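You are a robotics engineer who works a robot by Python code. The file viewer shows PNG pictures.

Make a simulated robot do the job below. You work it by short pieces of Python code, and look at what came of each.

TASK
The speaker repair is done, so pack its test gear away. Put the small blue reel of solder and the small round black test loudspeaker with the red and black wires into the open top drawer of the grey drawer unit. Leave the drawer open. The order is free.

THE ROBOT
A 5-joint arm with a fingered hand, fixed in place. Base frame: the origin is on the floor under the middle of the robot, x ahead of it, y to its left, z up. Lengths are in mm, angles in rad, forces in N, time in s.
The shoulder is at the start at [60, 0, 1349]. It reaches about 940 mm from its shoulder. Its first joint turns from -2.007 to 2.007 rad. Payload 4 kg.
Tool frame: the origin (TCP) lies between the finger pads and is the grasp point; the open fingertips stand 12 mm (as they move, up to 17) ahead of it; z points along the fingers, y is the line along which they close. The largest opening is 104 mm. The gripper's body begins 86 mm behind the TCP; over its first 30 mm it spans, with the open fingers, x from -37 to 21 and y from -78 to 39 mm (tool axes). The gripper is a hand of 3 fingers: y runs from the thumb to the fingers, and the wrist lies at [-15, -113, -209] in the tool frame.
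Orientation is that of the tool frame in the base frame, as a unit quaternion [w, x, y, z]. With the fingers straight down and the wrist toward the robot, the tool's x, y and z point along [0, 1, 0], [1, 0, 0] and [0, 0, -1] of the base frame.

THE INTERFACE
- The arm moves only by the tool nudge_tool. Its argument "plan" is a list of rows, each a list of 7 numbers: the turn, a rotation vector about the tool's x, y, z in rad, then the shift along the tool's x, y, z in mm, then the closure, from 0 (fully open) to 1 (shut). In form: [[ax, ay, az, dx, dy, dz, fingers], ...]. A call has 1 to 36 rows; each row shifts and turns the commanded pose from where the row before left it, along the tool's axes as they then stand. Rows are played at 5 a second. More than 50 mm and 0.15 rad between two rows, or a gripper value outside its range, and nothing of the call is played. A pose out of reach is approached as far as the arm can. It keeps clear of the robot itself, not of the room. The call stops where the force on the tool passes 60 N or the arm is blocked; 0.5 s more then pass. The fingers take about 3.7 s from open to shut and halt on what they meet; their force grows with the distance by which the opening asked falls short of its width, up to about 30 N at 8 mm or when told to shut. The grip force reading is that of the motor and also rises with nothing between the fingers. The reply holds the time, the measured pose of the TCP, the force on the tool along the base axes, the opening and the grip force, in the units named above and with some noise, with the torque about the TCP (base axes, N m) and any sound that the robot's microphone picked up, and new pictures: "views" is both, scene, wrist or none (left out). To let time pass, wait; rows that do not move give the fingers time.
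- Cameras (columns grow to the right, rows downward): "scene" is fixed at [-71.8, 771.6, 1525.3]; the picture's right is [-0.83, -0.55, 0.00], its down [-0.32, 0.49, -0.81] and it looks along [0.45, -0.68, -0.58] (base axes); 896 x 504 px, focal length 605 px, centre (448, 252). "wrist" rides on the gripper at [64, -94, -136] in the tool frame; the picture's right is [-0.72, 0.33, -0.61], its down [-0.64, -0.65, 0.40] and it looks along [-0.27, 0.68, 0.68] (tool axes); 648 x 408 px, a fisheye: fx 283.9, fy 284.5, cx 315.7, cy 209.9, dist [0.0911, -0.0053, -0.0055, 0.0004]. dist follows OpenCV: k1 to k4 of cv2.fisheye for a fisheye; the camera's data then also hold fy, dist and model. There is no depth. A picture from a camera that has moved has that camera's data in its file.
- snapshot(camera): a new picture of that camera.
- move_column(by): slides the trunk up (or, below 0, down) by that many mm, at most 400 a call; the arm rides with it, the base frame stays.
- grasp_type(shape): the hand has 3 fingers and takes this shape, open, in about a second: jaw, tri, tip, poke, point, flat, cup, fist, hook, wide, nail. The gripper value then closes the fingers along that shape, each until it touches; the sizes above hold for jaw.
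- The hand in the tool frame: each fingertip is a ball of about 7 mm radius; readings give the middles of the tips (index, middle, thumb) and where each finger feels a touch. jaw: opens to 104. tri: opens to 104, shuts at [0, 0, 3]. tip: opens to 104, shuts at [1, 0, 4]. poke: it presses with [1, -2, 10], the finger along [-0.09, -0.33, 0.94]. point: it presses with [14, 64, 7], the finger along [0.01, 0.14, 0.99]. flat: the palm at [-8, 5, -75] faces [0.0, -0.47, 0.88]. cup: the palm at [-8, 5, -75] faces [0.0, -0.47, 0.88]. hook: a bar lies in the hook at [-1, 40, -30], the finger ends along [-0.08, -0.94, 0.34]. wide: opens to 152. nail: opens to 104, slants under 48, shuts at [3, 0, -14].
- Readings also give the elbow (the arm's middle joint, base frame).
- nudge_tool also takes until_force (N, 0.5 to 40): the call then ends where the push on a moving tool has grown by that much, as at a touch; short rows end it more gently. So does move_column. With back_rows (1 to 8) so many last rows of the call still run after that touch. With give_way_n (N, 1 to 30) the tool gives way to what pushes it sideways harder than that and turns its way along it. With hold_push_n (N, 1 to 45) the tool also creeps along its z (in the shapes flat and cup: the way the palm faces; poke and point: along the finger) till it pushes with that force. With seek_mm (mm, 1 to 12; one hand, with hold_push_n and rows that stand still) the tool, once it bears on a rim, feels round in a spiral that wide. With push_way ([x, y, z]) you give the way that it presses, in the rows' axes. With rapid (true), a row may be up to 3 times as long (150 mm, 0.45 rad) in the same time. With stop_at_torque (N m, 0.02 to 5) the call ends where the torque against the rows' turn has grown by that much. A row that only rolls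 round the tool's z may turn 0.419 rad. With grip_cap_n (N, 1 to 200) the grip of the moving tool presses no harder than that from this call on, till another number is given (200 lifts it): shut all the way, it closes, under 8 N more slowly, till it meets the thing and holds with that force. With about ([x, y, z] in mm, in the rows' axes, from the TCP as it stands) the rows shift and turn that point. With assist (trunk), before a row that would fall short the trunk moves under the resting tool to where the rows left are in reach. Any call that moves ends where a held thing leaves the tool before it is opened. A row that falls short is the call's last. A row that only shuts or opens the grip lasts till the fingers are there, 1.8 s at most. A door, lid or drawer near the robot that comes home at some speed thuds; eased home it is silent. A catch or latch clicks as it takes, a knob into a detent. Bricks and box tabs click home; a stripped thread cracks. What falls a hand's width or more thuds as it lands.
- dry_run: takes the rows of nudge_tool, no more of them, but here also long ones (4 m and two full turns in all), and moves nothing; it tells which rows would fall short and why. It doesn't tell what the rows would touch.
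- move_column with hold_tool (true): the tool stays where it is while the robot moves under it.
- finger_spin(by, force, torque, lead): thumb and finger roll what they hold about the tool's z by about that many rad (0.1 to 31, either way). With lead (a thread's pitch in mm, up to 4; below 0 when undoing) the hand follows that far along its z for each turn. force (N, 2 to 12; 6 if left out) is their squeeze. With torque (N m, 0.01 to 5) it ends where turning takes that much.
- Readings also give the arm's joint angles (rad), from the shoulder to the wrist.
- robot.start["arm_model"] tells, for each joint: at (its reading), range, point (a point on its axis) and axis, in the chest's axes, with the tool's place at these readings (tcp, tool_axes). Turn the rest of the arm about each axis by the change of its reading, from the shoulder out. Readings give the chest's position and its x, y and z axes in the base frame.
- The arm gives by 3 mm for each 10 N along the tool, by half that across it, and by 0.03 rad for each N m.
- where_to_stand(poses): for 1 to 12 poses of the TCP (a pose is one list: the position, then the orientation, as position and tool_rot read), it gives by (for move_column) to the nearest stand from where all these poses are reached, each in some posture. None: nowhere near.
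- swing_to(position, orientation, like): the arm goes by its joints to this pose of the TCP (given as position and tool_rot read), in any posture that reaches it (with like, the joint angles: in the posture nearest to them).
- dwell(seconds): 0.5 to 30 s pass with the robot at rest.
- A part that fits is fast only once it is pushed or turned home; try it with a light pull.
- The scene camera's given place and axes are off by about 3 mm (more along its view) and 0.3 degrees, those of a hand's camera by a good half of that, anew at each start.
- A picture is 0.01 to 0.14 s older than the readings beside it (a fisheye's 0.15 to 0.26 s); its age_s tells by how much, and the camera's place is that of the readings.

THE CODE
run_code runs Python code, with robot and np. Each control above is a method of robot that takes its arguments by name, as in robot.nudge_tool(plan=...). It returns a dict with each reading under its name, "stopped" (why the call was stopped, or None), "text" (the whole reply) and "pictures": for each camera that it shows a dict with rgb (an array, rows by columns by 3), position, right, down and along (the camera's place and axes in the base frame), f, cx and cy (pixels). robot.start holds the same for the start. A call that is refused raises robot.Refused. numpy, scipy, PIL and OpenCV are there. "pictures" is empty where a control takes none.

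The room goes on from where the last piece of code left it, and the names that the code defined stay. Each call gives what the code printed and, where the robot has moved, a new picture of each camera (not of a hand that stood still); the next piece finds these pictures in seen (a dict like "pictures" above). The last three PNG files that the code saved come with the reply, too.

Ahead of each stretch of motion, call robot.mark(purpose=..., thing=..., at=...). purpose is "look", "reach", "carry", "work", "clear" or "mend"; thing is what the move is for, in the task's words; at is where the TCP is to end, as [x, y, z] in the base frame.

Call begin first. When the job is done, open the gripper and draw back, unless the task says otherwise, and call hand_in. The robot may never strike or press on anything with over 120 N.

Request:
begin()

```text
The code runs in /workdir/runs/start0.
time: 0.0
position: [401.0, -198.7, 1021.7]
tool_rot: [0.208, 0.856, 0.454, 0.134]
contact_force: [-1.0, -0.4, -0.4]
ft_torque: [-0.01, -0.01, -0.02]
width: 103.5
grip_force: 0.0
shape: jaw
fingertips: [[5.9, 57.8, 2.9], [-10.8, 58.5, 4.1], [0.4, -59.3, 2.1]]
joint angles: [0.569, 1.044, 0.0, 2.541, 0.0, -1.588, 0.042]
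elbow: [323.2, -170.6, 1488.7]
trunk travel left (down, up): [-862.0, 128.0]
chest position: [-0.3, -0.1, 1348.6]
chest axes: [[1.0, 0.0, 0.0], [0.0, 1.0, 0.0], [0.0, 0.0, 1.0]]
at 0 s; pictures: scene, wrist
```

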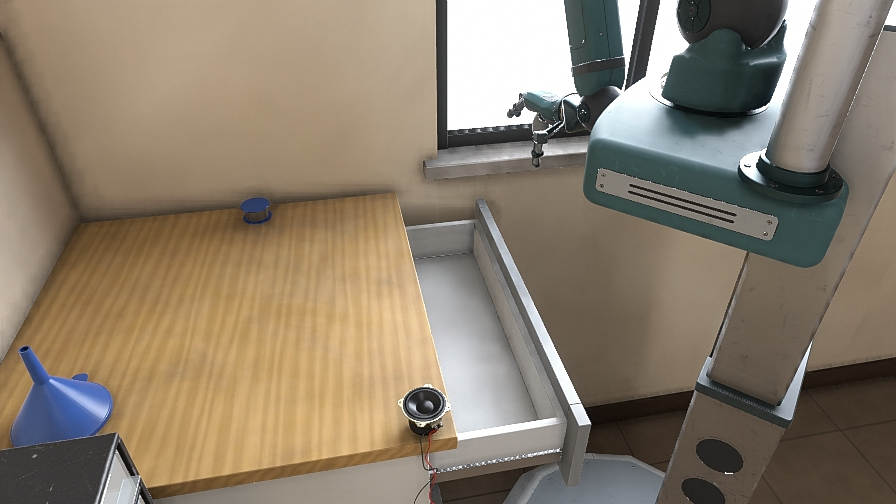

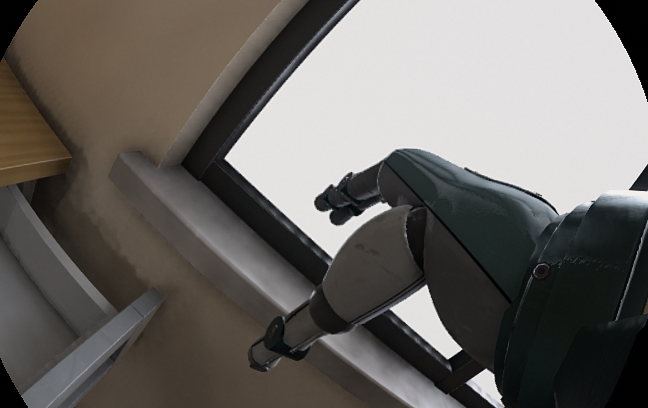

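```python
import pprint, os
s=robot.start
for k,v in s.items():
    if k!='pictures': print(k, v)
for c,p in s['pictures'].items():
    print(c,{k:(v if k!='rgb' else v.shape) for k,v in p.items()})
print(os.listdir('.'))
print([m for m in dir(robot) if not m.startswith('_')])
from PIL import Image
im=Image.fromarray(s['pictures']['scene']['rgb'])
im.crop((360,340,620,504)).resize((1560,984),Image.LANCZOS).save('a.png')
im.crop((210,170,330,250)).resize((1200,800),Image.LANCZOS).save('b.png')
im.resize((1792,1008),Image.LANCZOS).save('c.png')
```

```text
stopped None
text time: 0.0
position: [401.0, -198.7, 1021.7]
tool_rot: [0.208, 0.856, 0.454, 0.134]
contact_force: [-1.0, -0.4, -0.4]
ft_torque: [-0.01, -0.01, -0.02]
width: 103.5
grip_force: 0.0
shape: jaw
fingertips: [[5.9, 57.8, 2.9], [-10.8, 58.5, 4.1], [0.4, -59.3, 2.1]]
joint angles: [0.569, 1.044, 0.0, 2.541, 0.0, -1.588, 0.042]
elbow: [323.2, -170.6, 1488.7]
trunk travel left (down, up): [-862.0, 128.0]
chest position: [-0.3, -0.1, 1348.6]
chest axes: [[1.0, 0.0, 0.0], [0.0, 1.0, 0.0], [0.0, 0.0, 1.0]]
time 0.0
position [401.0, -198.7, 1021.7]
tool_rot [0.208, 0.856, 0.454, 0.134]
contact_force [-1.0, -0.4, -0.4]
ft_torque [-0.01, -0.01, -0.02]
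width 103.5
grip_force 0.0
shape jaw
fingertips [[5.9, 57.8, 2.9], [-10.8, 58.5, 4.1], [0.4, -59.3, 2.1]]
joint angles [0.569, 1.044, 0.0, 2.541, 0.0, -1.588, 0.042]
elbow [323.2, -170.6, 1488.7]
trunk travel left (down, up) [-862.0, 128.0]
chest position [-0.3, -0.1, 1348.6]
chest axes [[1.0, 0.0, 0.0], [0.0, 1.0, 0.0], [0.0, 0.0, 1.0]]
arm_model {'at': [0.56898, 1.04441, 0.0, 2.54068, 0.0, -1.58825, 0.04224], 'range': [[-1.95477, 1.95477], [-0.31416, 2.70526], [0.0, 0.0], [0.03491, 2.56563], [0.0, 0.0], [-2.00713, 2.00713], [-3.00197, 3.00197]], 'point': [[60.0, 0.0, -99.9], [60.0, 0.0, 0.1], [134.1, -47.4, 51.2], [323.0, -168.2, 138.3], [310.4, -160.2, 19.7], [223.3, -104.4, -198.1], [277.0, -138.8, -227.0]], 'axis': [[0.0, 0.0, -1.0], [0.5387, 0.8425, 0.0], [0.0, 0.0, 0.0], [0.5387, 0.8425, 0.0], [0.0, 0.0, 0.0], [0.5387, 0.8425, 0.0], [0.7672, -0.4906, -0.4132]], 'slides': [False, False, False, False, False, False, False], 'tcp': [400.7, -198.2, -326.9], 'tool_axes': [[0.553, 0.8323, 0.0385], [0.7213, -0.5013, 0.478], [0.4171, -0.2365, -0.8775]]}
scene {'position': array([ -71.8,  771.6, 1525.3]), 'right': array([-0.8326, -0.5539,  0.    ]), 'down': array([-0.3239,  0.4868, -0.8113]), 'along': array([ 0.4494, -0.6754, -0.5847]), 'f': 604.6, 'cx': 448.0, 'cy': 252.0, 'age_s': 0.04, 'rgb': (504, 896, 3)}
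wrist {'position': array([ 311.5,  -64.4, 1099.4]), 'right': array([-0.4186, -0.6172,  0.6662]), 'down': array([-0.6554, -0.3024, -0.692 ]), 'along': array([ 0.6286, -0.7264, -0.2779]), 'f': 283.9, 'cx': 315.7, 'cy': 209.9, 'fy': 284.5, 'dist': array([ 0.0911, -0.0053, -0.0055,  0.0004]), 'model': 'fisheye', 'age_s': 0.162, 'rgb': (408, 648, 3)}
['now.json', '.link', '.new', '.mark', '.shown', 'printed.txt', 'pics']
['Refused', 'start']
at 0 s; pictures: a.png, b.png, c.png
```

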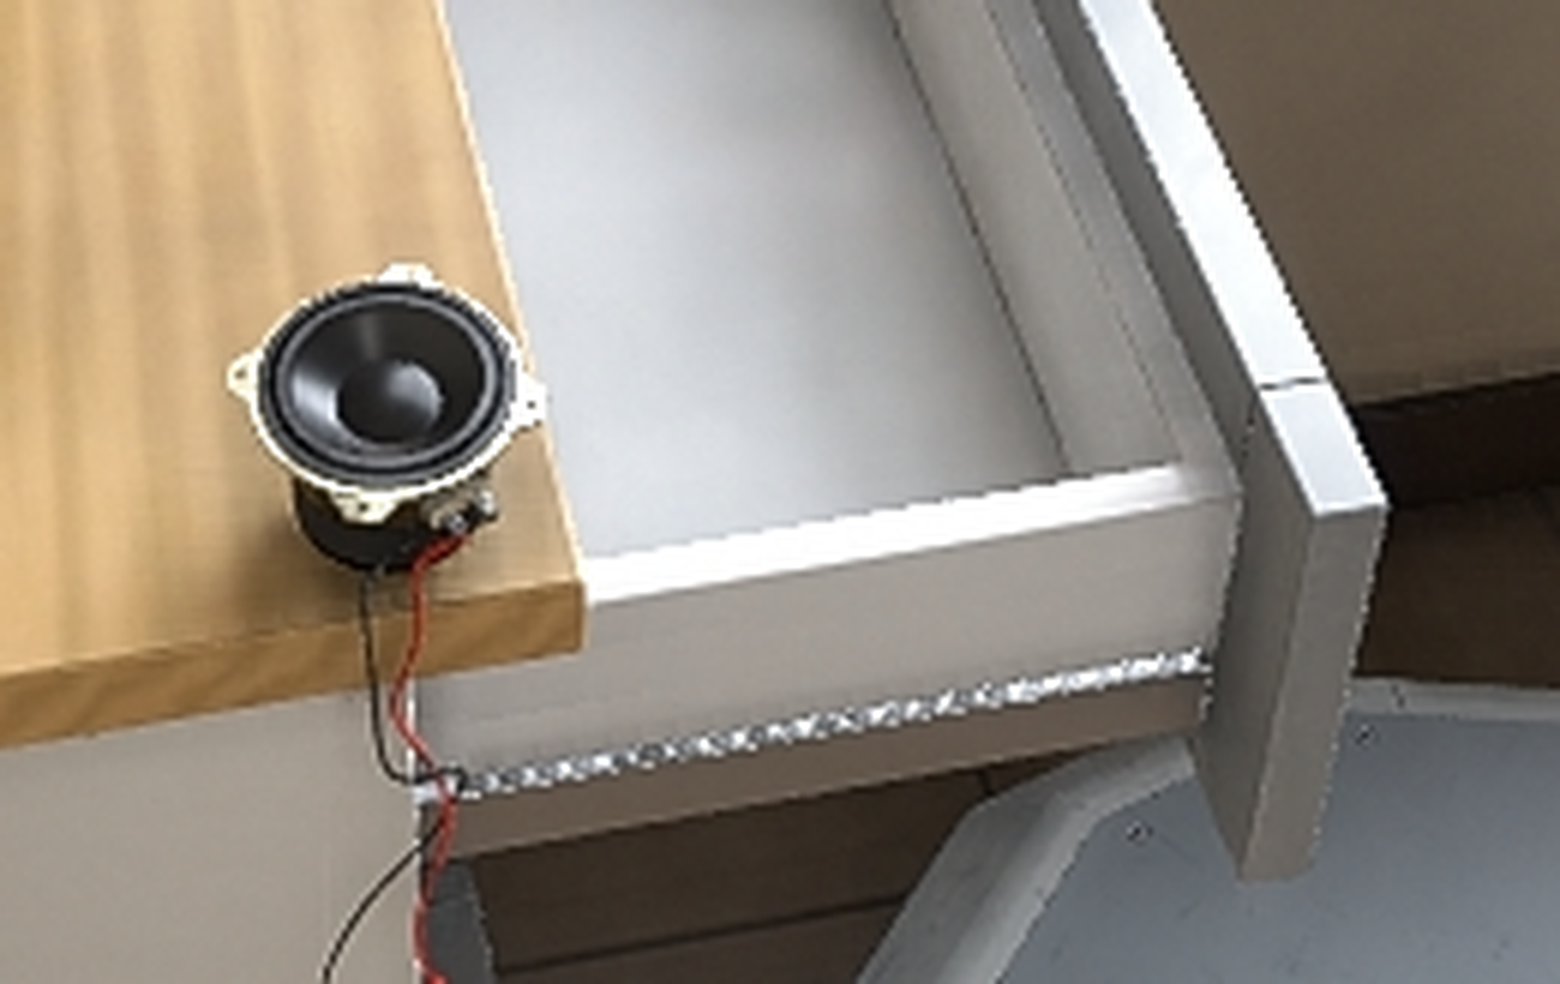

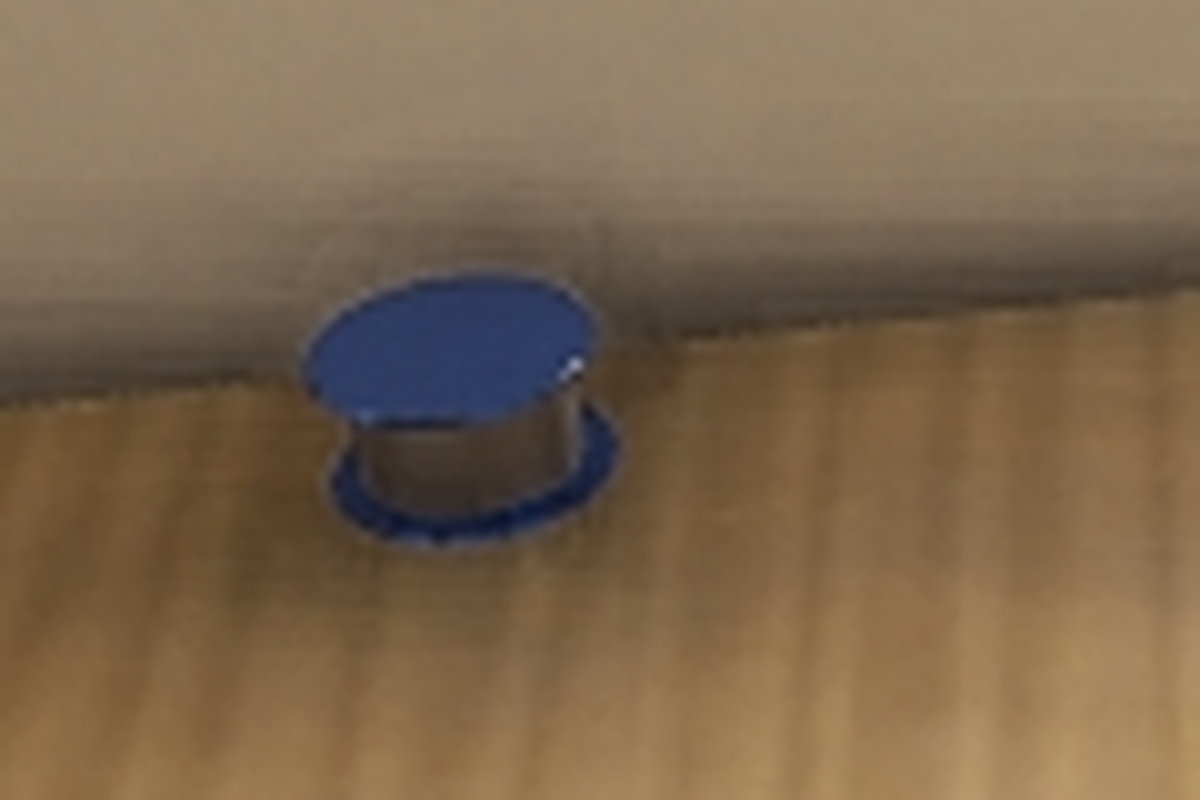

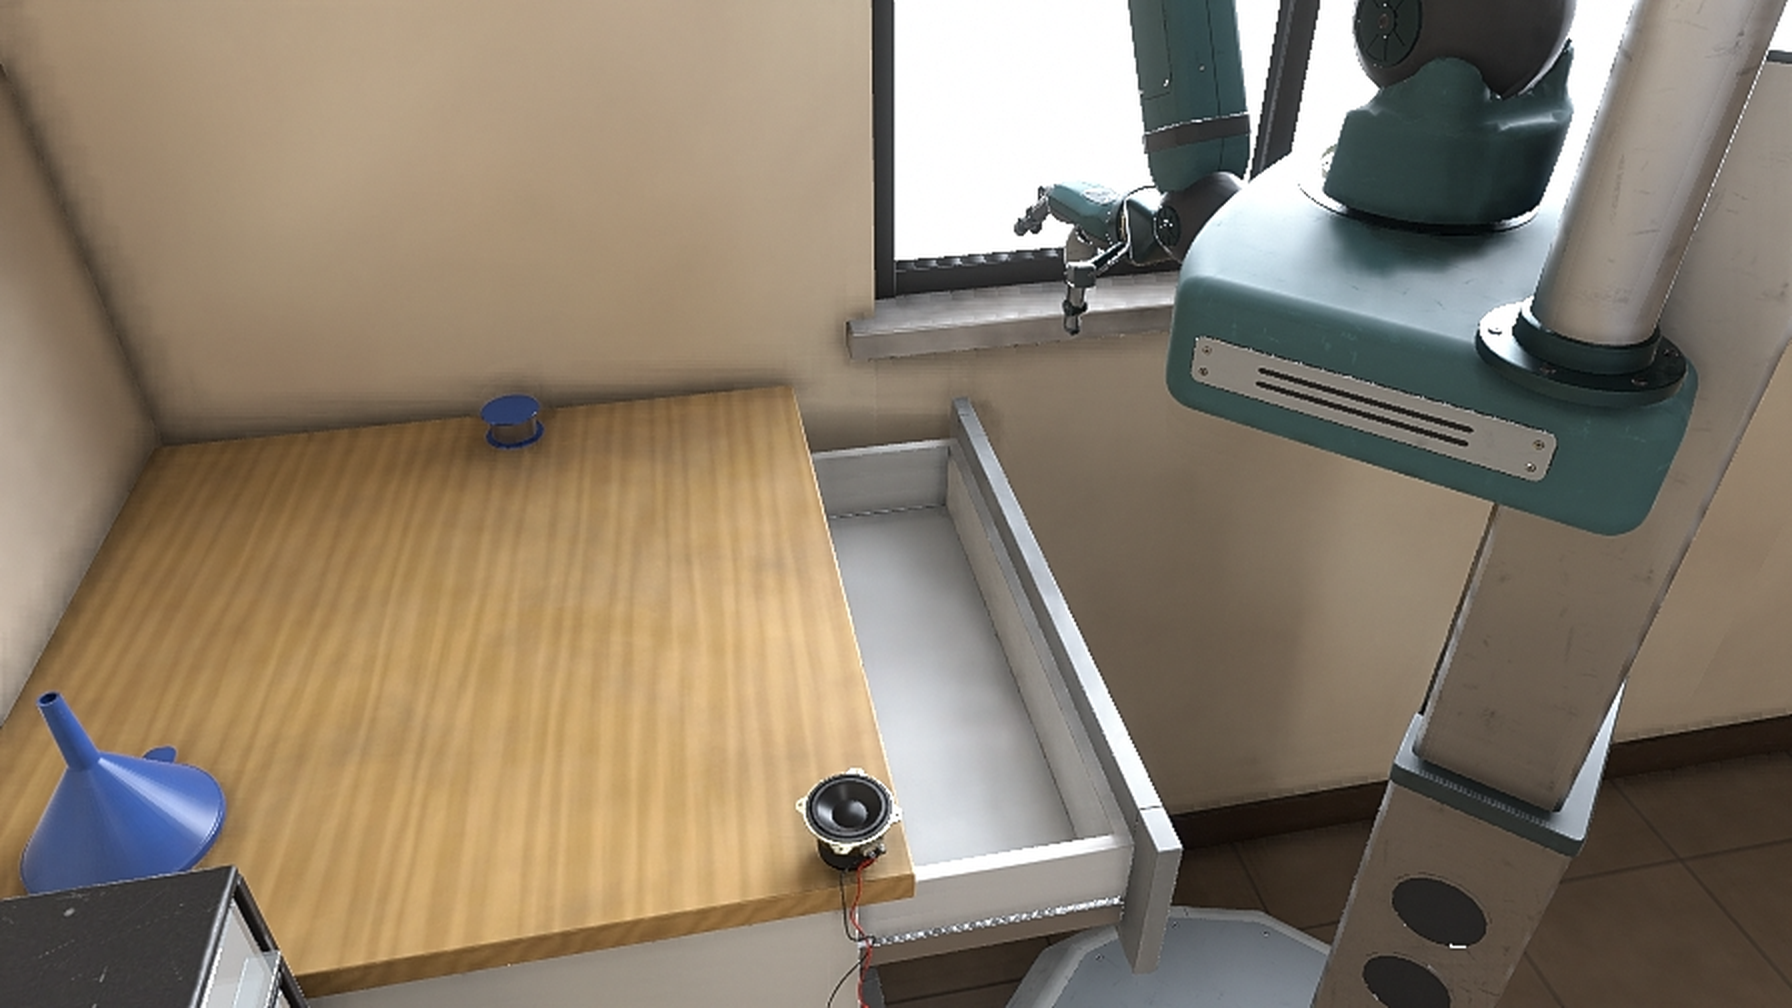

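```python
import cv2
from scipy.spatial.transform import Rotation as Rot
from PIL import ImageDraw
def ray(p,u,v):
    if p.get('model')=='fisheye':
        K=np.array([[p['f'],0,p['cx']],[0,p['fy'],p['cy']],[0,0,1]])
        x=(u-p['cx'])/p['f']; y=(v-p['cy'])/p['fy']; td=np.hypot(x,y); k=p['dist']; t=td
        for _ in range(30):
            t-= (t*(1+k[0]*t**2+k[1]*t**4+k[2]*t**6+k[3]*t**8)-td)/(1+3*k[0]*t**2+5*k[1]*t**4+7*k[2]*t**6+9*k[3]*t**8)
        d=np.array([np.sin(t)*x/td,np.sin(t)*y/td,np.cos(t)])
    else:
        d=np.array([(u-p['cx'])/p['f'],(v-p['cy'])/p['f'],1.])
    w=d[0]*np.array(p['right'])+d[1]*np.array(p['down'])+d[2]*np.array(p['along'])
    return np.array(p['position'],float),w/np.linalg.norm(w)
def proj(p,P):
    d=np.array(P,float)-p['position']; x,y,z=d@p['right'],d@p['down'],d@p['along']
    if p.get('model')=='fisheye':
        r=np.hypot(x,y); t=np.arctan2(r,z); k=p['dist']; td=t*(1+k[0]*t**2+k[1]*t**4+k[2]*t**6+k[3]*t**8)
        return np.stack([p['cx']+p['f']*td*x/r,p['cy']+p['fy']*td*y/r],-1)
    return np.stack([p['cx']+p['f']*x/z,p['cy']+p['f']*y/z],-1)
def onz(p,u,v,z):
    o,d=ray(p,u,v); return o+d*(z-o[2])/d[2]
def tri(*obs):
    A=np.zeros((3,3));b=np.zeros(3);rs=[]
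    for p,u,v in obs:
        o,d=ray(p,u,v);M=np.eye(3)-np.outer(d,d);A+=M;b+=M@o;rs.append((o,M))
    P=np.linalg.solve(A,b)
    return P.round(1),[round(float(np.linalg.norm(M@(P-o))),1) for o,M in rs]
def crop(p,box,sc,name,grid=10,gamma=1.0,pts=None):
    a=p['rgb']
    if gamma!=1: a=(255*(a/255.)**gamma).astype(np.uint8)
    im=Image.fromarray(a).crop(box); im=im.resize((int(im.width*sc),int(im.height*sc)),Image.BICUBIC)
    d=ImageDraw.Draw(im)
    if grid:
        for u in range(-(-box[0]//grid)*grid,box[2],grid):
            X=(u+.5-box[0])*sc; d.line([(X,0),(X,8)],fill='red'); d.text((X+2,8),str(u),fill='red')
        for v in range(-(-box[1]//grid)*grid,box[3],grid):
            Y=(v+.5-box[1])*sc; d.line([(0,Y),(8,Y)],fill='red'); d.text((10,Y-5),str(v),fill='red')
    if pts is not None:
        for q in pts:
            u,v=proj(p,q); X=(u+.5-box[0])*sc;Y=(v+.5-box[1])*sc
            d.ellipse([X-1.5,Y-1.5,X+1.5,Y+1.5],fill='lime')
    im.save(name)
S0=s['pictures']['scene'];W0=s['pictures']['wrist']
crop(W0,(0,120,200,408),4,'a.png',20,0.7)
crop(S0,(380,140,520,280),8,'b.png')
```

```text
at 0 s; pictures: a.png, b.png
```

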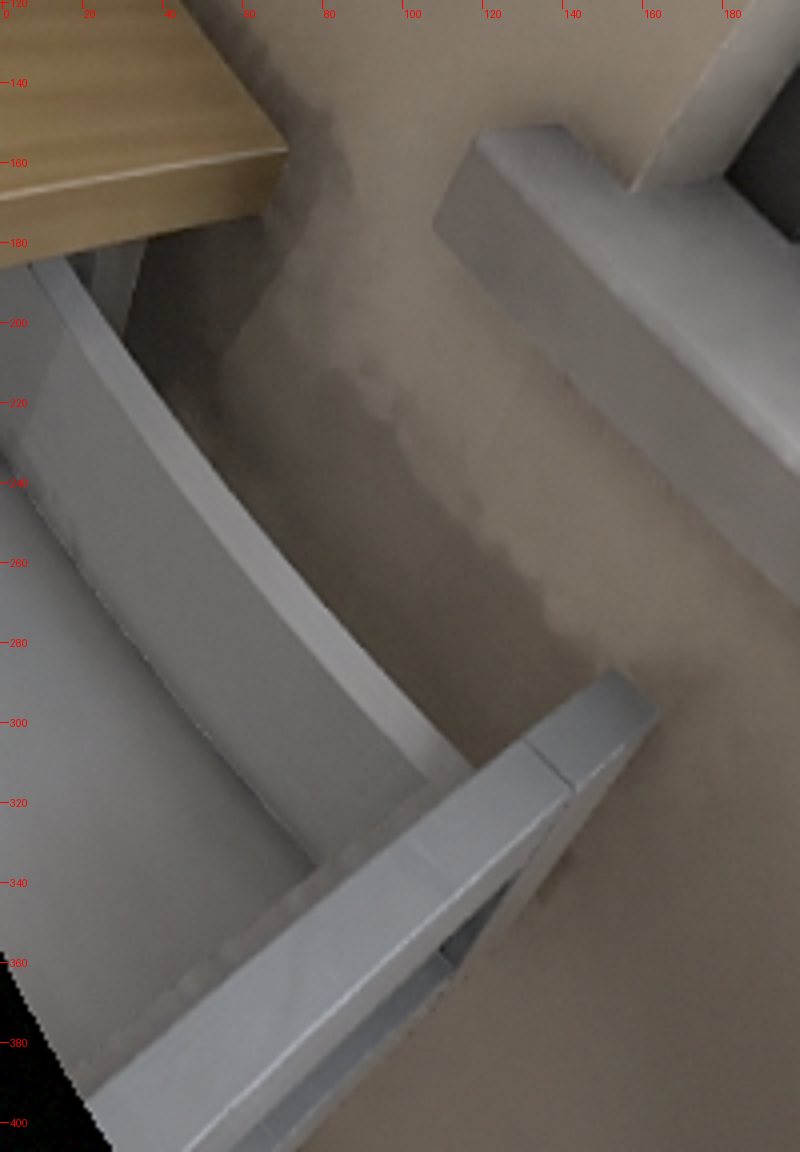

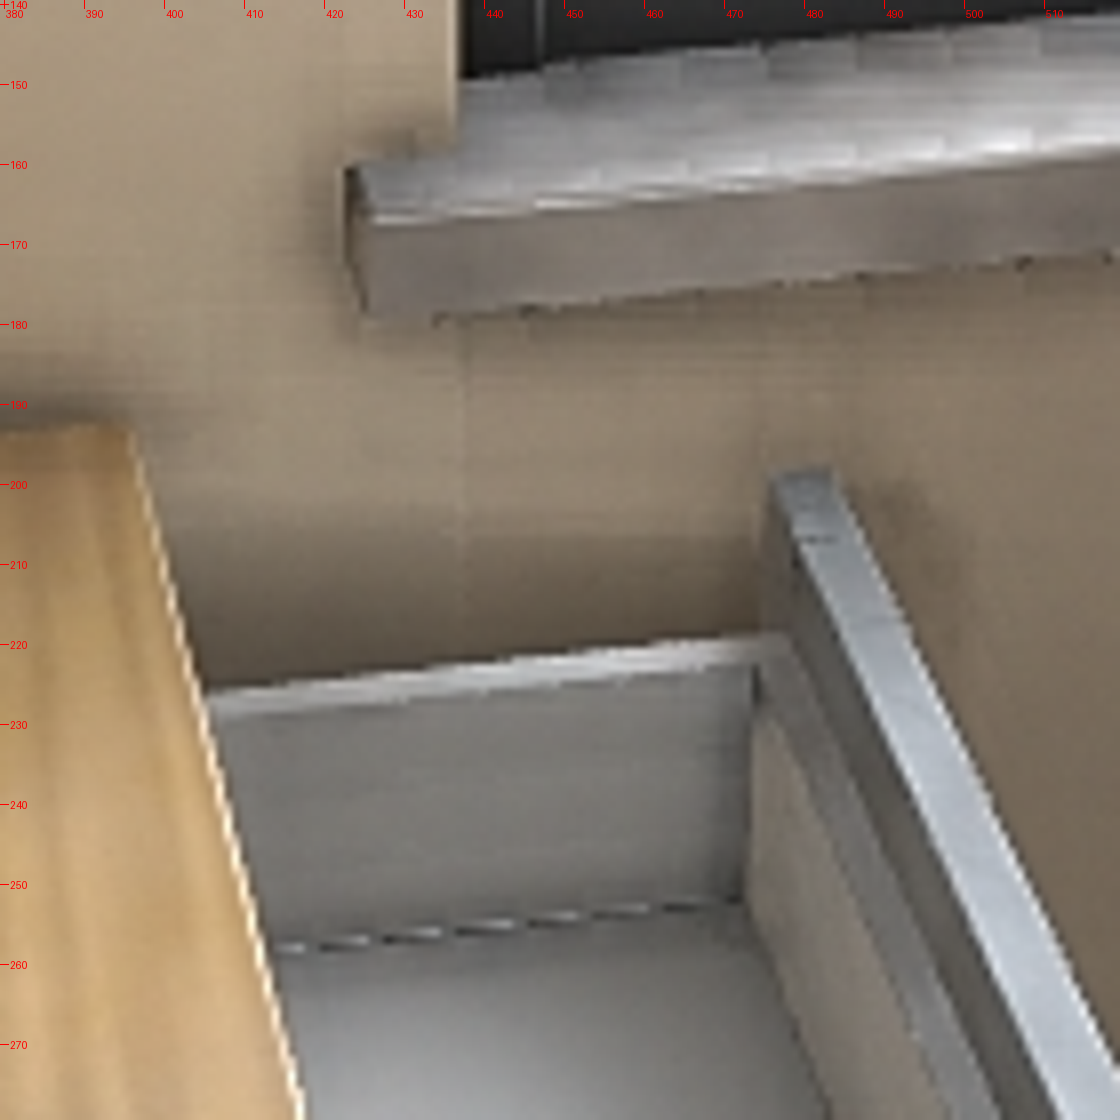

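```python
print('top corner',tri((S0,395.5,192.5),(W0,71,156.5)))
print('front in',tri((S0,476,198.5),(W0,153,286)))
print('front out',tri((S0,483,198),(W0,164,297)))
print('sill',tri((S0,425.5,166.5),(W0,118,154)))
print('sill low',tri((S0,425.5,180),(W0,107.5,175)))
for z in (850,860,870,880):
    print(z,[onz(S0,u,v,z).round()[:2] for u,v in [(395.5,192.5),(456.5,436),(80,223),(150,487),(256,217),(424,423)]])
```

```text
top corner (array([611.4, -62.8, 899.4]), [2.1, 2.1])
front in (array([ 483. , -168. ,  877.6]), [0.2, 0.2])
front out (array([ 472.3, -178.6,  877.1]), [0.1, 0.1])
sill (array([ 562.2, -101.7,  955.1]), [3.0, 3.0])
sill low (array([ 563.3, -101.4,  926.4]), [1.1, 1.1])
850 [array([ 669., -132.]), array([204., 337.]), array([1130.,  324.]), array([479., 612.]), array([848., 109.]), array([252., 344.])]
860 [array([ 658., -118.]), array([200., 344.]), array([1113.,  331.]), array([471., 614.]), array([835., 119.]), array([248., 350.])]
870 [array([ 647., -105.]), array([195., 350.]), array([1095.,  337.]), array([463., 616.]), array([821., 129.]), array([243., 357.])]
880 [array([636., -91.]), array([191., 356.]), array([1077.,  344.]), array([454., 619.]), array([807., 138.]), array([238., 363.])]
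at 0 s; pictures: none, as the robot has not moved
```

```python
ZT=900
A=onz(S0,395.5,192.5,ZT);B=onz(S0,456.5,436,ZT);C=onz(S0,80,223,ZT);D=onz(S0,150,487,ZT)
print(A,B,C,D,np.linalg.norm(A-B),np.linalg.norm(A-C))
for a,b in((A,B),(A,C),(B,D)): print(np.degrees(np.arctan2(*(b-a)[1::-1])))
crop(S0,(390,375,470,504),9,'a.png',10,0.7)
crop(S0,(510,380,610,500),9,'b.png')
crop(S0,(230,185,285,235),18,'c.png',5)
```

```text
[613.83760575 -64.69130793 900.        ] [183.19144405 369.29508422 900.        ] [1041.47905978  357.30877564  900.        ] [438.06192236 623.49639499 900.        ] 611.3921042618479 600.8005357396518
134.77865724084847
44.61957842922177
44.92468556643414
at 0 s; pictures: a.png, b.png, c.png
```

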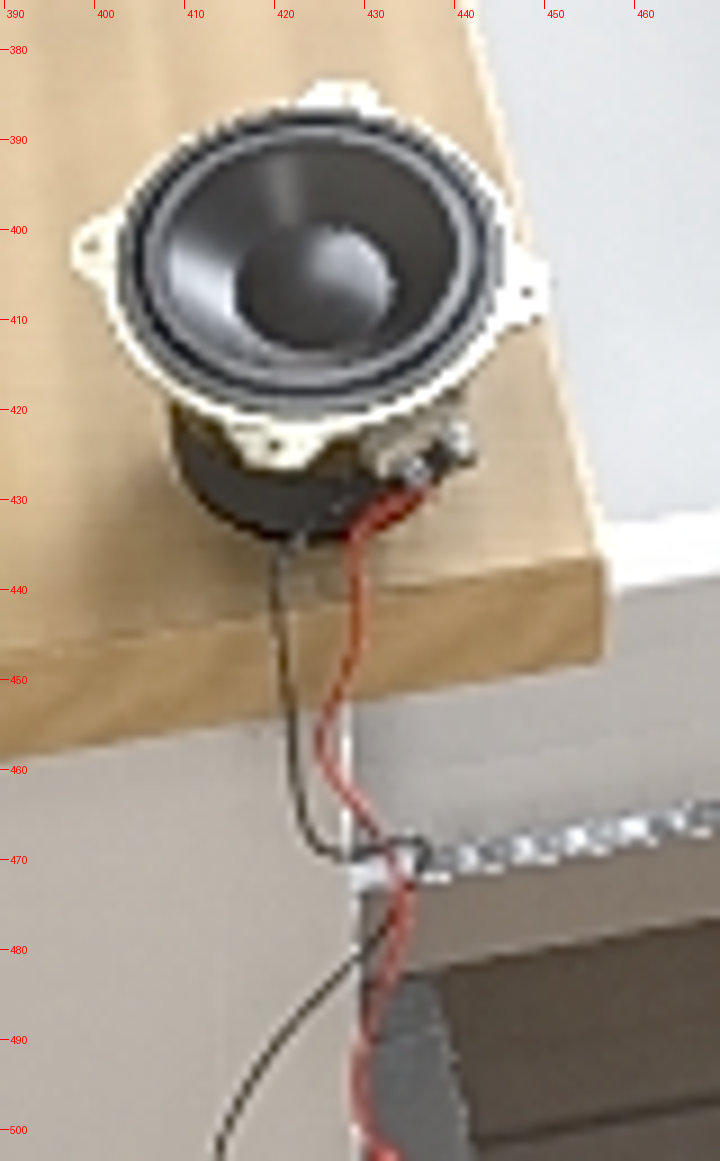

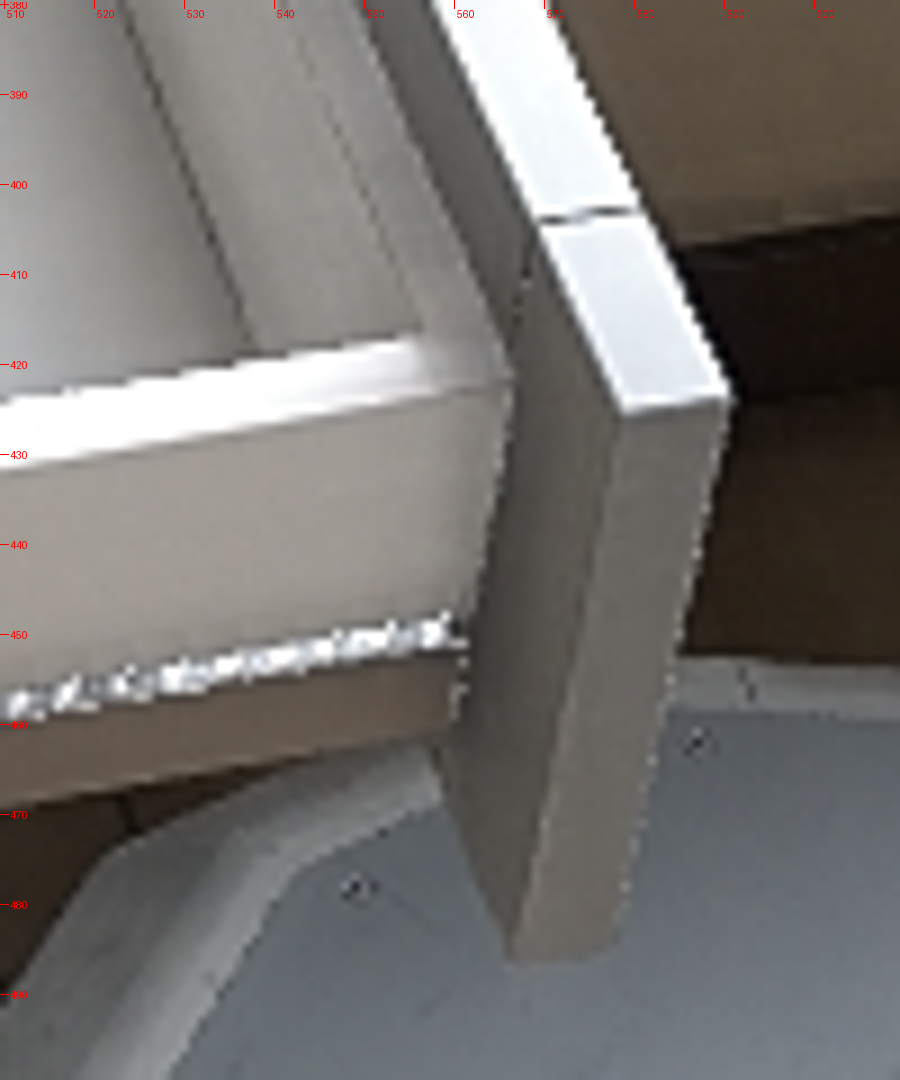

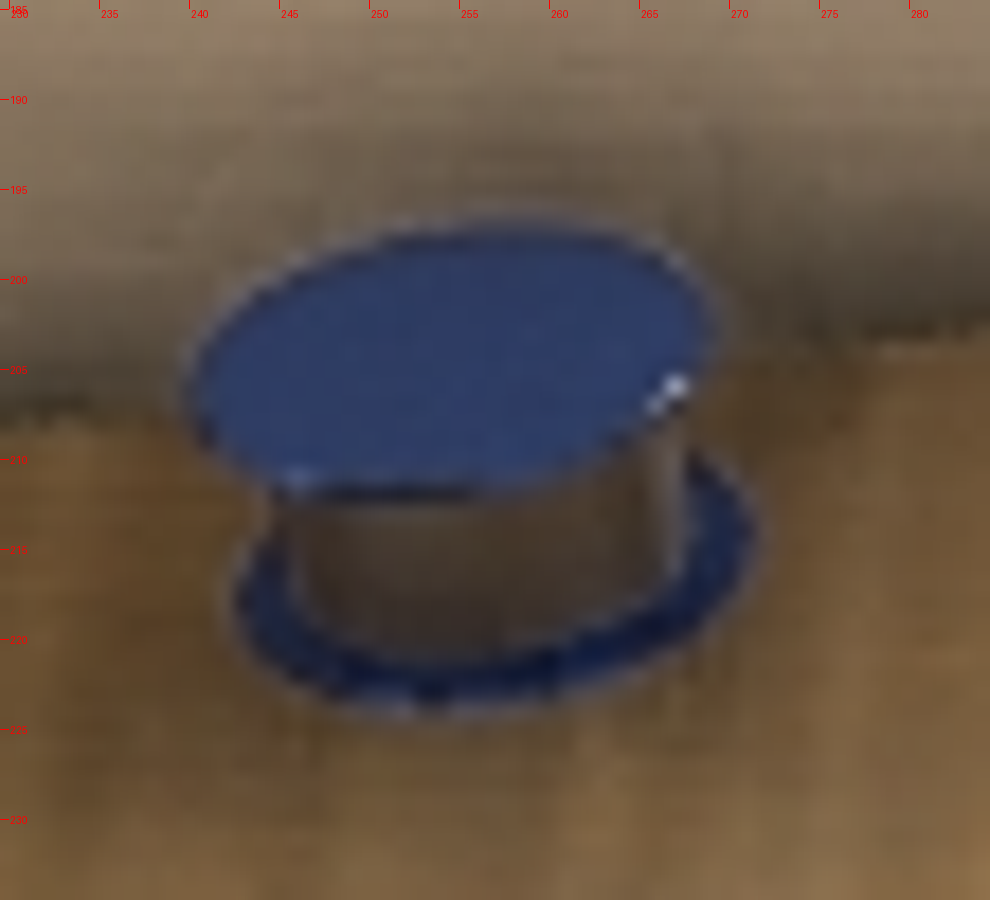

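```python
th=np.radians(44.8);U=np.array([np.cos(th),np.sin(th),0]);V=np.array([-np.sin(th),np.cos(th),0]);Z=np.array([0,0,1.])
def uv(P): P=np.array(P,float);return np.array([P@U,P@V,P[2]]).round(1)
def xyz(u,v,z): return u*U+v*V+z*Z
def onpl(p,a,b,n,c):
    o,d=ray(p,a,b); return o+d*(c-o@n)/(d@n)
print('A',uv(A),'B',uv(B),'C',uv(C),'shoulder',uv([60,0,1349]))
print('front far in',uv([483,-168,877.6]),uv([472.3,-178.6,877]))
for q in [(578.5,425.5),(591,424)]: print('front near',uv(onz(S0,*q,877.5)))
uf=uv(onz(S0,578.5,425.5,877.5))[0]
print('box near outer top',uv(onpl(S0,566,421.5,U,uf)),'bottom',uv(onpl(S0,559,462,U,uf)), 'front bottom',uv(onpl(S0,566,486.5,U,uf)))
print('box far outer top',uv(onpl(S0,478,218.5,U,uf)))
zb=uv(onpl(S0,566,421.5,U,uf))[2]
a=uv(onz(S0,473.5,222,zb));print('inner far top',a,'inner near',uv(onz(S0,555.5,416.5,zb)))
print('floor corner',uv(onpl(S0,472.5,252,U,a[0])),uv(onpl(S0,472.5,252,V,a[1])),uv(onpl(S0,414,258,V,a[1])))
print('floor from wrist',uv(onpl(W0,78,335,V,a[1])),uv(onpl(W0,36,284,V,a[1])),'top from wrist',uv(onpl(W0,106,315,V,a[1])),uv(onpl(W0,7,186,V,a[1])))
# reel
rb=onz(S0,256.8,216,ZT+1.5);print('reel base',rb,uv(rb),np.linalg.norm(onz(S0,242.3,218,ZT)-onz(S0,271.5,214,ZT)))
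for h in (28,32,36): print(h,onz(S0,254.5,204.3,ZT+h))
print('spk base',onz(S0,424.5,421,ZT),np.linalg.norm(onz(S0,408.5,421,ZT)-onz(S0,440.5,421,ZT)),onz(S0,424,435,ZT))
for h in (28,32,36,40): print(h,onz(S0,424,404,ZT+h),np.linalg.norm(onz(S0,401,404,ZT+h)-onz(S0,447,404,ZT+h)))
for q in [(399.7,401.8),(448,407),(428,385),(420,424)]: print('ear',onz(S0,*q,ZT+33))
print('wire',uv(onpl(S0,431,503,V,uv(B)[1]+3)),uv(onpl(S0,414,503,V,uv(B)[1]+3)))
```

```text
A [ 390.  -478.4  900. ] B [390.2 133.  900. ] C [ 990.8 -480.3  900. ] shoulder [  42.6  -42.3 1349. ]
front far in [ 224.3 -459.5  877.6] [ 209.3 -459.5  877. ]
front near [226.3 131.  877.5]
front near [209.3 131.9 877.5]
box near outer top [226.3  95.7 842.2] bottom [226.3  96.1 750.1] front bottom [226.3 129.6 738.6]
box far outer top [ 226.3 -430.2  846.9]
inner far top [ 236.8 -426.   842.2] inner near [237.7  84.7 842.2]
floor corner [ 236.8 -426.9  764.8] [ 237.  -426.   765.5] [ 364.  -426.   767.6]
floor from wrist [ 258.9 -426.   760. ] [ 337.  -426.   761.5] top from wrist [ 239.2 -426.   835.6] [ 423.3 -426.   836.5]
reel base [779.47043326 156.14199736 901.5       ] [ 663.1 -438.4  901.5] 54.544937629845535
28 [778.70788314 156.12937271 928.        ]
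32 [773.01220001 160.25105781 932.        ]
36 [767.31651688 164.3727429  936.        ]
spk base [229.66562567 372.60014601 900.        ] 40.78494061811358 [217.71433379 390.46278164 900.        ]
28 [231.91477226 369.42303751 928.        ] 57.62293571742017
32 [229.88085449 372.11633711 932.        ] 57.237046310305324
36 [227.84693671 374.80963671 936.        ] 56.85115690319052
40 [225.81301893 377.5029363  940.        ] 56.46526749607568
ear [256.61864393 386.73804241 933.        ]
ear [201.94653905 360.1908101  933.        ]
ear [243.05852149 344.74936792 933.        ]
ear [215.67984417 400.2715416  933.        ]
wire [425.1 136.  769.2] [448.2 136.  776.5]
at 0 s; pictures: none, as the robot has not moved
```

```python
for a,b in [((423,160.5),(140,151)),((436.5,158.5),(158,167))]:
    P,e=tri((S0,*a),(W0,*b));print(uv(P),e, uv(onz(S0,*a,955)),uv(onz(W0,*b,955)))
am=s['arm_model'];q0=np.array(am['at']);PT=np.array(am['point']);AX=np.array(am['axis']);CH=np.array(s['chest position'])
def fk(q,ch=None,joints=False):
    ch=CH if ch is None else ch
    R=np.eye(3);t=np.zeros(3);J=[]
    for i in range(7):
        J.append(R@PT[i]+t+ch)
        if np.linalg.norm(AX[i])<.5: continue
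        Ri=Rot.from_rotvec(AX[i]/np.linalg.norm(AX[i])*(q[i]-q0[i])).as_matrix()
        t=t+R@(PT[i]-Ri@PT[i]);R=R@Ri
    P=R@np.array(am['tcp'])+t+ch;M=R@Rot.from_matrix(np.array(am['tool_axes']).T).as_matrix()
    return (P,M,J) if joints else (P,M)
def q2R(q): return Rot.from_quat([q[1],q[2],q[3],q[0]]).as_matrix()
def R2q(R): x,y,z,w=Rot.from_matrix(R).as_quat();return [w,x,y,z]
P,M,J=fk(q0,joints=True);print(P,M.T,q2R(s['tool_rot']).T);print([ (M.T@(j-P)).round() for j in J[5:]])
from scipy.optimize import least_squares
def ik(P,roll=0.,yz=0.):
    # roll: last joint; yz: z part of the tool's y axis
    def mk(x): return np.array([x[0],x[1],0,x[2],0,x[3],roll])
    def f(x):
        p,R=fk(mk(x));return np.r_[p-P,300*(R[2,1]-yz)]
    r=least_squares(f,[-np.arctan2(P[1],P[0]-60),1.2,1.8,-0.5])
    q=mk(r.x);return q,fk(q)[1],np.abs(r.fun).max()
np.set_printoptions(precision=3,suppress=True)
for nm,P in [('reel',[779,156,916]),('reel up',[770,165,1000]),('spk',[230,372,920]),('spk up',[230,372,1150]),('pl',xyz(320,-340,778)),('pl2',xyz(320,-200,780))]:
    for roll in (0,-.3):
        q,R,e=ik(np.array(P,float),roll);print(nm,roll,q,round(e,2),'y(u,v)',R[:,1]@U,R[:,1]@V,'z',R[:,2]@U,R[:,2]@V)
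crop(S0,(495,70,625,180),9,'a.png',10,0.7)
```

```text
[ 327.9 -499.1  954.1] [2.0, 2.0] [ 327.8 -501.6  955. ] [ 324.8 -493.9  955. ]
[ 300.1 -498.   956.7] [1.7, 1.7] [ 299.2 -505.   955. ] [ 300.  -497.4  955. ]
[ 400.4 -198.3 1021.7] [[ 0.55297097  0.83231043  0.03850254]
 [ 0.72127174 -0.50130983  0.47797023]
 [ 0.41712131 -0.23653287 -0.87753177]] [[ 0.55188826  0.83293203  0.04054108]
 [ 0.72145206 -0.50127591  0.4777336 ]
 [ 0.41824189 -0.23440712 -0.87756882]]
[array([ -15., -113., -209.]), array([ -15.,  -71., -153.])]
reel 0 [-0.193  1.473  0.     0.866  0.     0.157  0.   ] 0.0 y(u,v) 0.8316284484539772 -0.5553324443268471 z 6.576988389618486e-06 9.849254632251394e-06
reel -0.3 [-0.208  1.467  0.     0.882  0.     0.125 -0.3  ] 0.0 y(u,v) 0.9442845003996659 -0.32913034242523614 z -0.06023101924961718 -0.17280454151262828
reel up 0 [-0.208  1.233  0.     1.097  0.     0.166  0.   ] 0.0 y(u,v) 0.839586378981471 -0.5432262072367104 z 6.433610163365431e-06 9.943503072711238e-06
reel up -0.3 [-0.223  1.228  0.     1.11   0.     0.136 -0.3  ] 0.0 y(u,v) 0.94899808495899 -0.31528183383152586 z -0.0576967351676973 -0.17366712987271252
spk 0 [-1.105  1.049  0.     2.246  0.    -0.799  0.   ] 0.0 y(u,v) 0.9483655542171278 0.31717940597466304 z -3.7564620829589144e-06 1.1231811327918973e-05
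spk -0.3 [-1.132  1.052  0.     2.25   0.    -0.828 -0.3  ] 0.0 y(u,v) 0.8319342425317442 0.5548742344920451 z 0.10154226575569676 -0.1522443874579186
spk up 0 [-1.105  0.245  0.     2.482  0.    -0.232  0.   ] 0.0 y(u,v) 0.9483655542171283 0.31717940597466315 z -3.7564620824884524e-06 1.123181132819578e-05
spk up -0.3 [-1.132  0.244  0.     2.489  0.    -0.259 -0.3  ] 0.0 y(u,v) 0.8319342425317442 0.5548742344920455 z 0.10154226575569687 -0.15224438745791863
pl 0 [ 0.076  1.485  0.     1.896  0.    -0.885  0.   ] 0.0 y(u,v) 0.6543328883934787 -0.7562066325857288 z 8.956008771390732e-06 7.749483851880406e-06
pl -0.3 [ 0.048  1.488  0.     1.899  0.    -0.913 -0.3  ] 0.0 y(u,v) 0.8298787358980847 -0.5579437997721611 z -0.10210399775558576 -0.15186822870358616
pl2 0 [-0.218  1.547  0.     2.087  0.    -1.138  0.   ] 0.0 y(u,v) 0.8450309076235661 -0.5347174629286874 z 6.3328382509311715e-06 1.0007984451056406e-05
pl2 -0.3 [-0.253  1.551  0.     2.088  0.    -1.165 -0.3  ] 0.0 y(u,v) 0.957938476536821 -0.28697364891277866 z -0.0525163229996783 -0.17530322605654133
at 0 s; pictures: a.png
```

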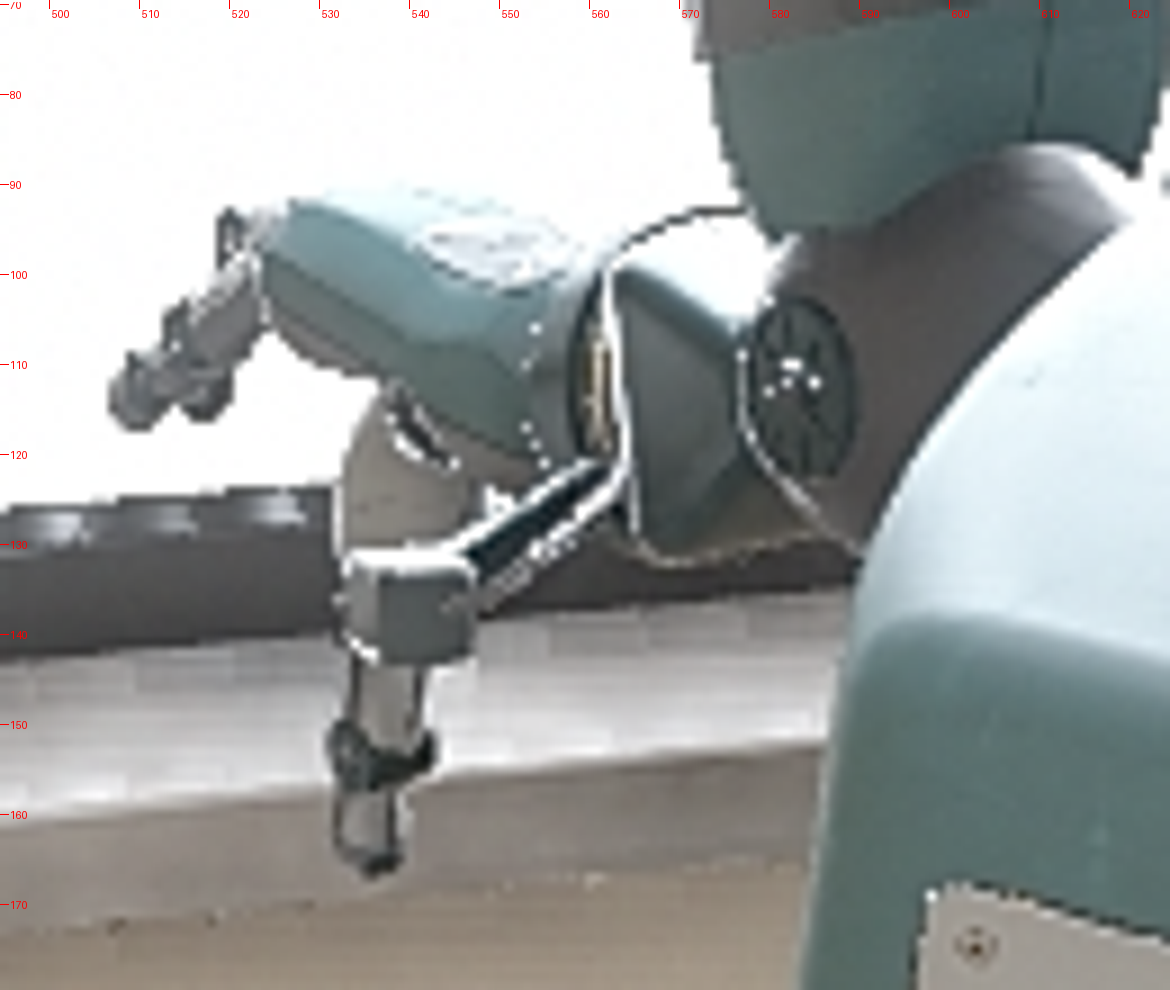

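```python
from scipy.interpolate import PchipInterpolator, CubicSpline
last=s;CL=0.0
def state(r=None):
    r=r or last;R=q2R(r['tool_rot']);return np.array(r['position'],float),R,r['joint angles'][6],R[2,1]
def plan(wps,step=42,n=None,ease=True,tail=0):
    # wps: (xyz, roll, yz, closure)
    P,R,ro,yz=state()
    W=np.array([np.r_[P,ro,yz,CL]]+[np.r_[w[0],w[1],w[2],w[3]] for w in wps])
    d=np.r_[0,np.cumsum(np.sqrt((np.diff(W[:,:3],axis=0)**2).sum(1)+(200*np.diff(W[:,3:5],axis=0)**1).__pow__(2).sum(1)))]
    f=PchipInterpolator(d,W)
    if n is None: n=int(np.ceil(d[-1]/step))+(2 if ease else 0)
    v=np.ones(n)
    if ease: v=np.minimum(1,np.minimum(np.arange(1,n+1),np.arange(n,0,-1))/3.)
    ss=np.cumsum(v)/v.sum()*d[-1]
    rows=[];pts=[]
    for a in ss:
        w=f(a);q,R2,e=ik(w[:3],w[3],w[4])
        rows.append([float(x) for x in np.r_[Rot.from_matrix(R.T@R2).as_rotvec(),R.T@(w[:3]-P),np.clip(w[5],0,1)]]);P,R=w[:3],R2;pts.append(np.r_[uv(P),q[[0,1,3,5,6]],e])
    rows+= [[0,0,0,0,0,0,rows[-1][6]]]*tail
    return rows,np.array(pts)
def go(rows,**k):
    global last,CL
    r=robot.nudge_tool(plan=rows,**k);last=r;CL=rows[-1][6];print(r['text']);print('uv',uv(r['position']));return r
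REEL=np.array([779,156,900.])
pre=xyz(655,-422,985)
rows,pts=plan([(xyz(380,-375,1030),-0.1,0.2,0.12),(xyz(600,-400,1015),-0.18,0.03,0.23),(pre,-0.2,0,0.25)],tail=1)
print(pts);print(np.abs(np.array(rows)).max(0));print(robot.dry_run(plan=rows)['text'])
```

```text
[[ 157.5   -418.7   1022.8      0.533    1.02     2.547   -1.55     0.033
     0.   ]
 [ 183.5   -409.9   1024.8      0.462    0.975    2.555   -1.473    0.014
     0.   ]
 [ 222.9   -398.6   1027.       0.357    0.91     2.548   -1.345   -0.012
     0.   ]
 [ 262.5   -389.5   1028.5      0.257    0.854    2.518   -1.208   -0.037
     0.   ]
 [ 302.1   -382.6   1029.4      0.167    0.811    2.466   -1.067   -0.06
     0.   ]
 [ 341.6   -377.8   1029.9      0.088    0.785    2.396   -0.927   -0.081
     0.   ]
 [ 380.8   -375.    1030.       0.019    0.776    2.308   -0.792   -0.1
     0.   ]
 [ 421.1   -374.4   1029.5     -0.04     0.784    2.201   -0.657   -0.118
     0.   ]
 [ 463.1   -376.2   1027.9     -0.092    0.812    2.073   -0.522   -0.133
     0.   ]
 [ 505.3   -380.4   1025.4     -0.134    0.858    1.925   -0.388   -0.148
     0.   ]
 [ 546.6   -387.    1021.8     -0.167    0.921    1.759   -0.256   -0.161
     0.   ]
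 [ 585.6   -395.9   1017.1     -0.191    0.997    1.58    -0.128   -0.175
     0.   ]
 [ 621.4   -407.4   1007.3     -0.207    1.096    1.379   -0.006   -0.188
     0.   ]
 [ 644.    -416.9    992.7     -0.214    1.19     1.218    0.073   -0.196
     0.   ]
 [ 655.    -422.     985.      -0.216    1.242    1.128    0.116   -0.2
     0.   ]]
[ 0.055  0.026  0.117 40.968 38.425 14.808  0.25 ]
every row is in reach
fingertips at the last pose, as now bent (base frame): [[814.0, 188.0, 980.0], [822.0, 173.0, 981.0], [708.0, 140.0, 982.0]]
at 0 s; pictures: scene, wrist
```

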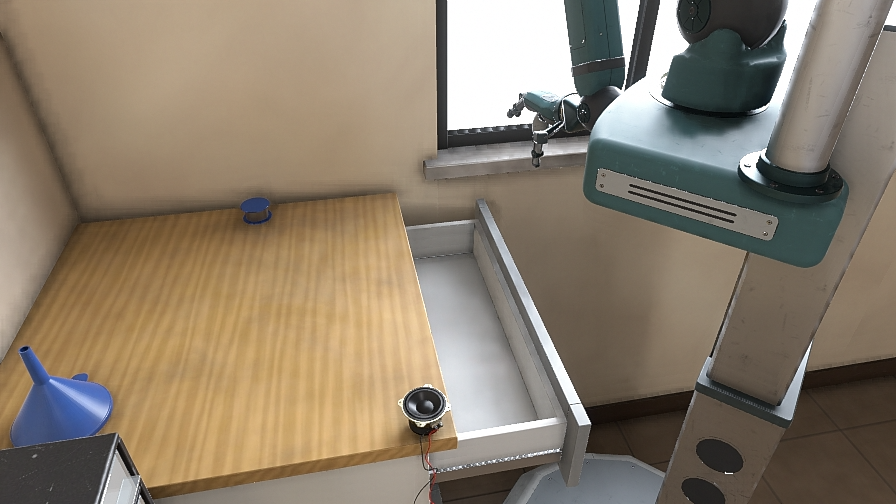

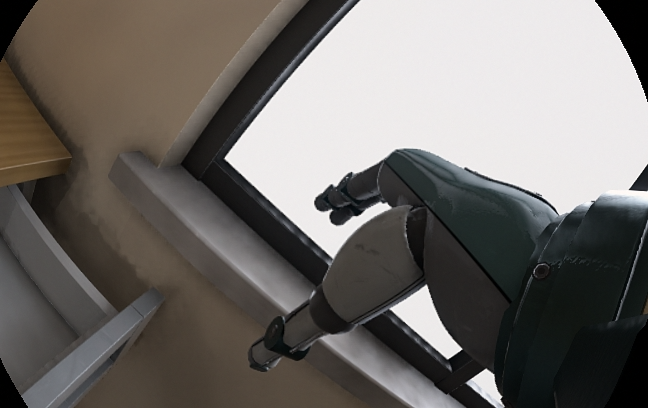

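```python
robot.mark(purpose='reach',thing='small blue reel of solder',at=[779,156,917])
r=go(rows)
```

```text
time: 3.6
position: [762.9, 161.3, 983.3]
tool_rot: [0.049, 0.561, 0.826, -0.036]
contact_force: [-0.1, 0.9, 0.4]
ft_torque: [-0.02, 0.04, -0.02]
width: 78.9
grip_force: 0.0
shape: jaw
fingertips: [[5.7, 45.9, 4.2], [-10.6, 45.9, 4.2], [0.4, -47.2, 3.2]]
joint angles: [-0.215, 1.248, 0.0, 1.121, 0.0, 0.122, -0.201]
elbow: [386.1, 73.9, 1421.4]
joints allow a turn about the tool's z of: [0.0, 0.0]
trunk travel left (down, up): [-862.0, 128.0]
chest position: [-0.3, -0.0, 1348.6]
chest axes: [[1.0, 0.0, 0.0], [0.0, 1.0, -0.0001], [0.0, 0.0001, 1.0]]
uv [ 655.  -423.1  983.3]
at 4 s; pictures: scene, wrist
```

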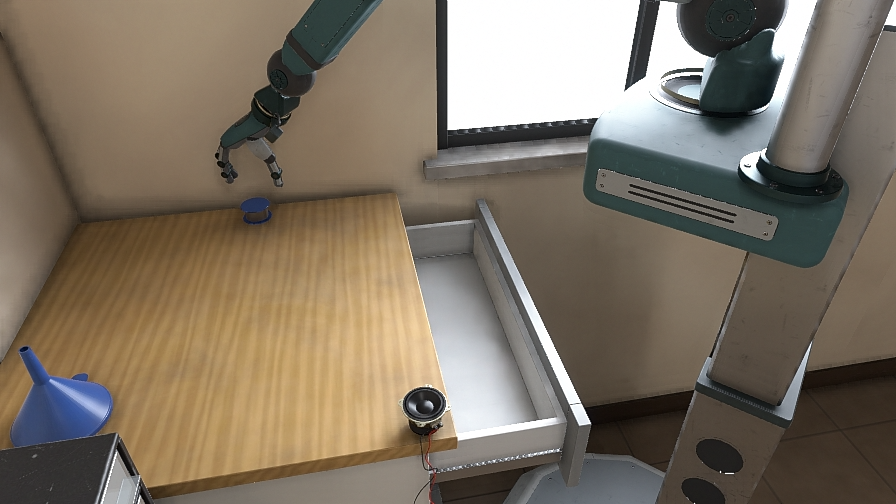

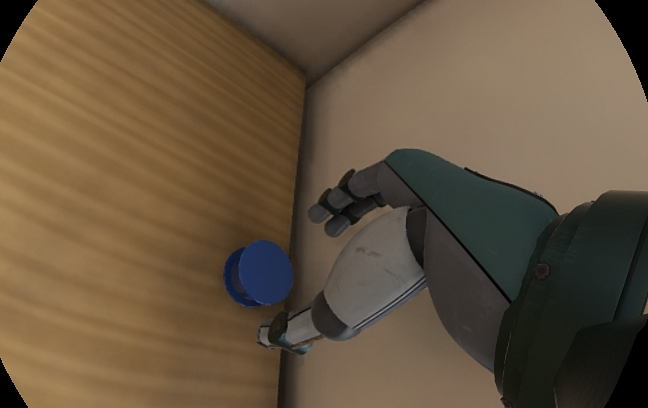

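```python
S1,W1=seen['scene'],seen['wrist']
def circ(c,r,z,n=36): a=np.linspace(0,2*np.pi,n,endpoint=False);return list(np.c_[c[0]+r*np.cos(a),c[1]+r*np.sin(a),np.full(n,z)])
def tips(r=None):
    r=r or last;P,R,_,_=state(r);return [P+R@np.array(t) for t in r['fingertips']]
print(tri((S1,254.5,204.3),(W1,266,272)))
print(tri((S1,80,223),(W1,306,76)))
pp=circ(REEL,27,928)+circ(REEL,27,900)+tips()
crop(W1,(200,180,370,360),6,'a.png',10,0.7,pp)
crop(S1,(200,130,310,240),9,'b.png',10,0.7,pp)
```

```text
(array([769.8, 162.8, 934.4]), [0.2, 0.2])
(array([1032.3,  360.2,  901.6]), [3.1, 3.1])
at 4 s; pictures: a.png, b.png
```

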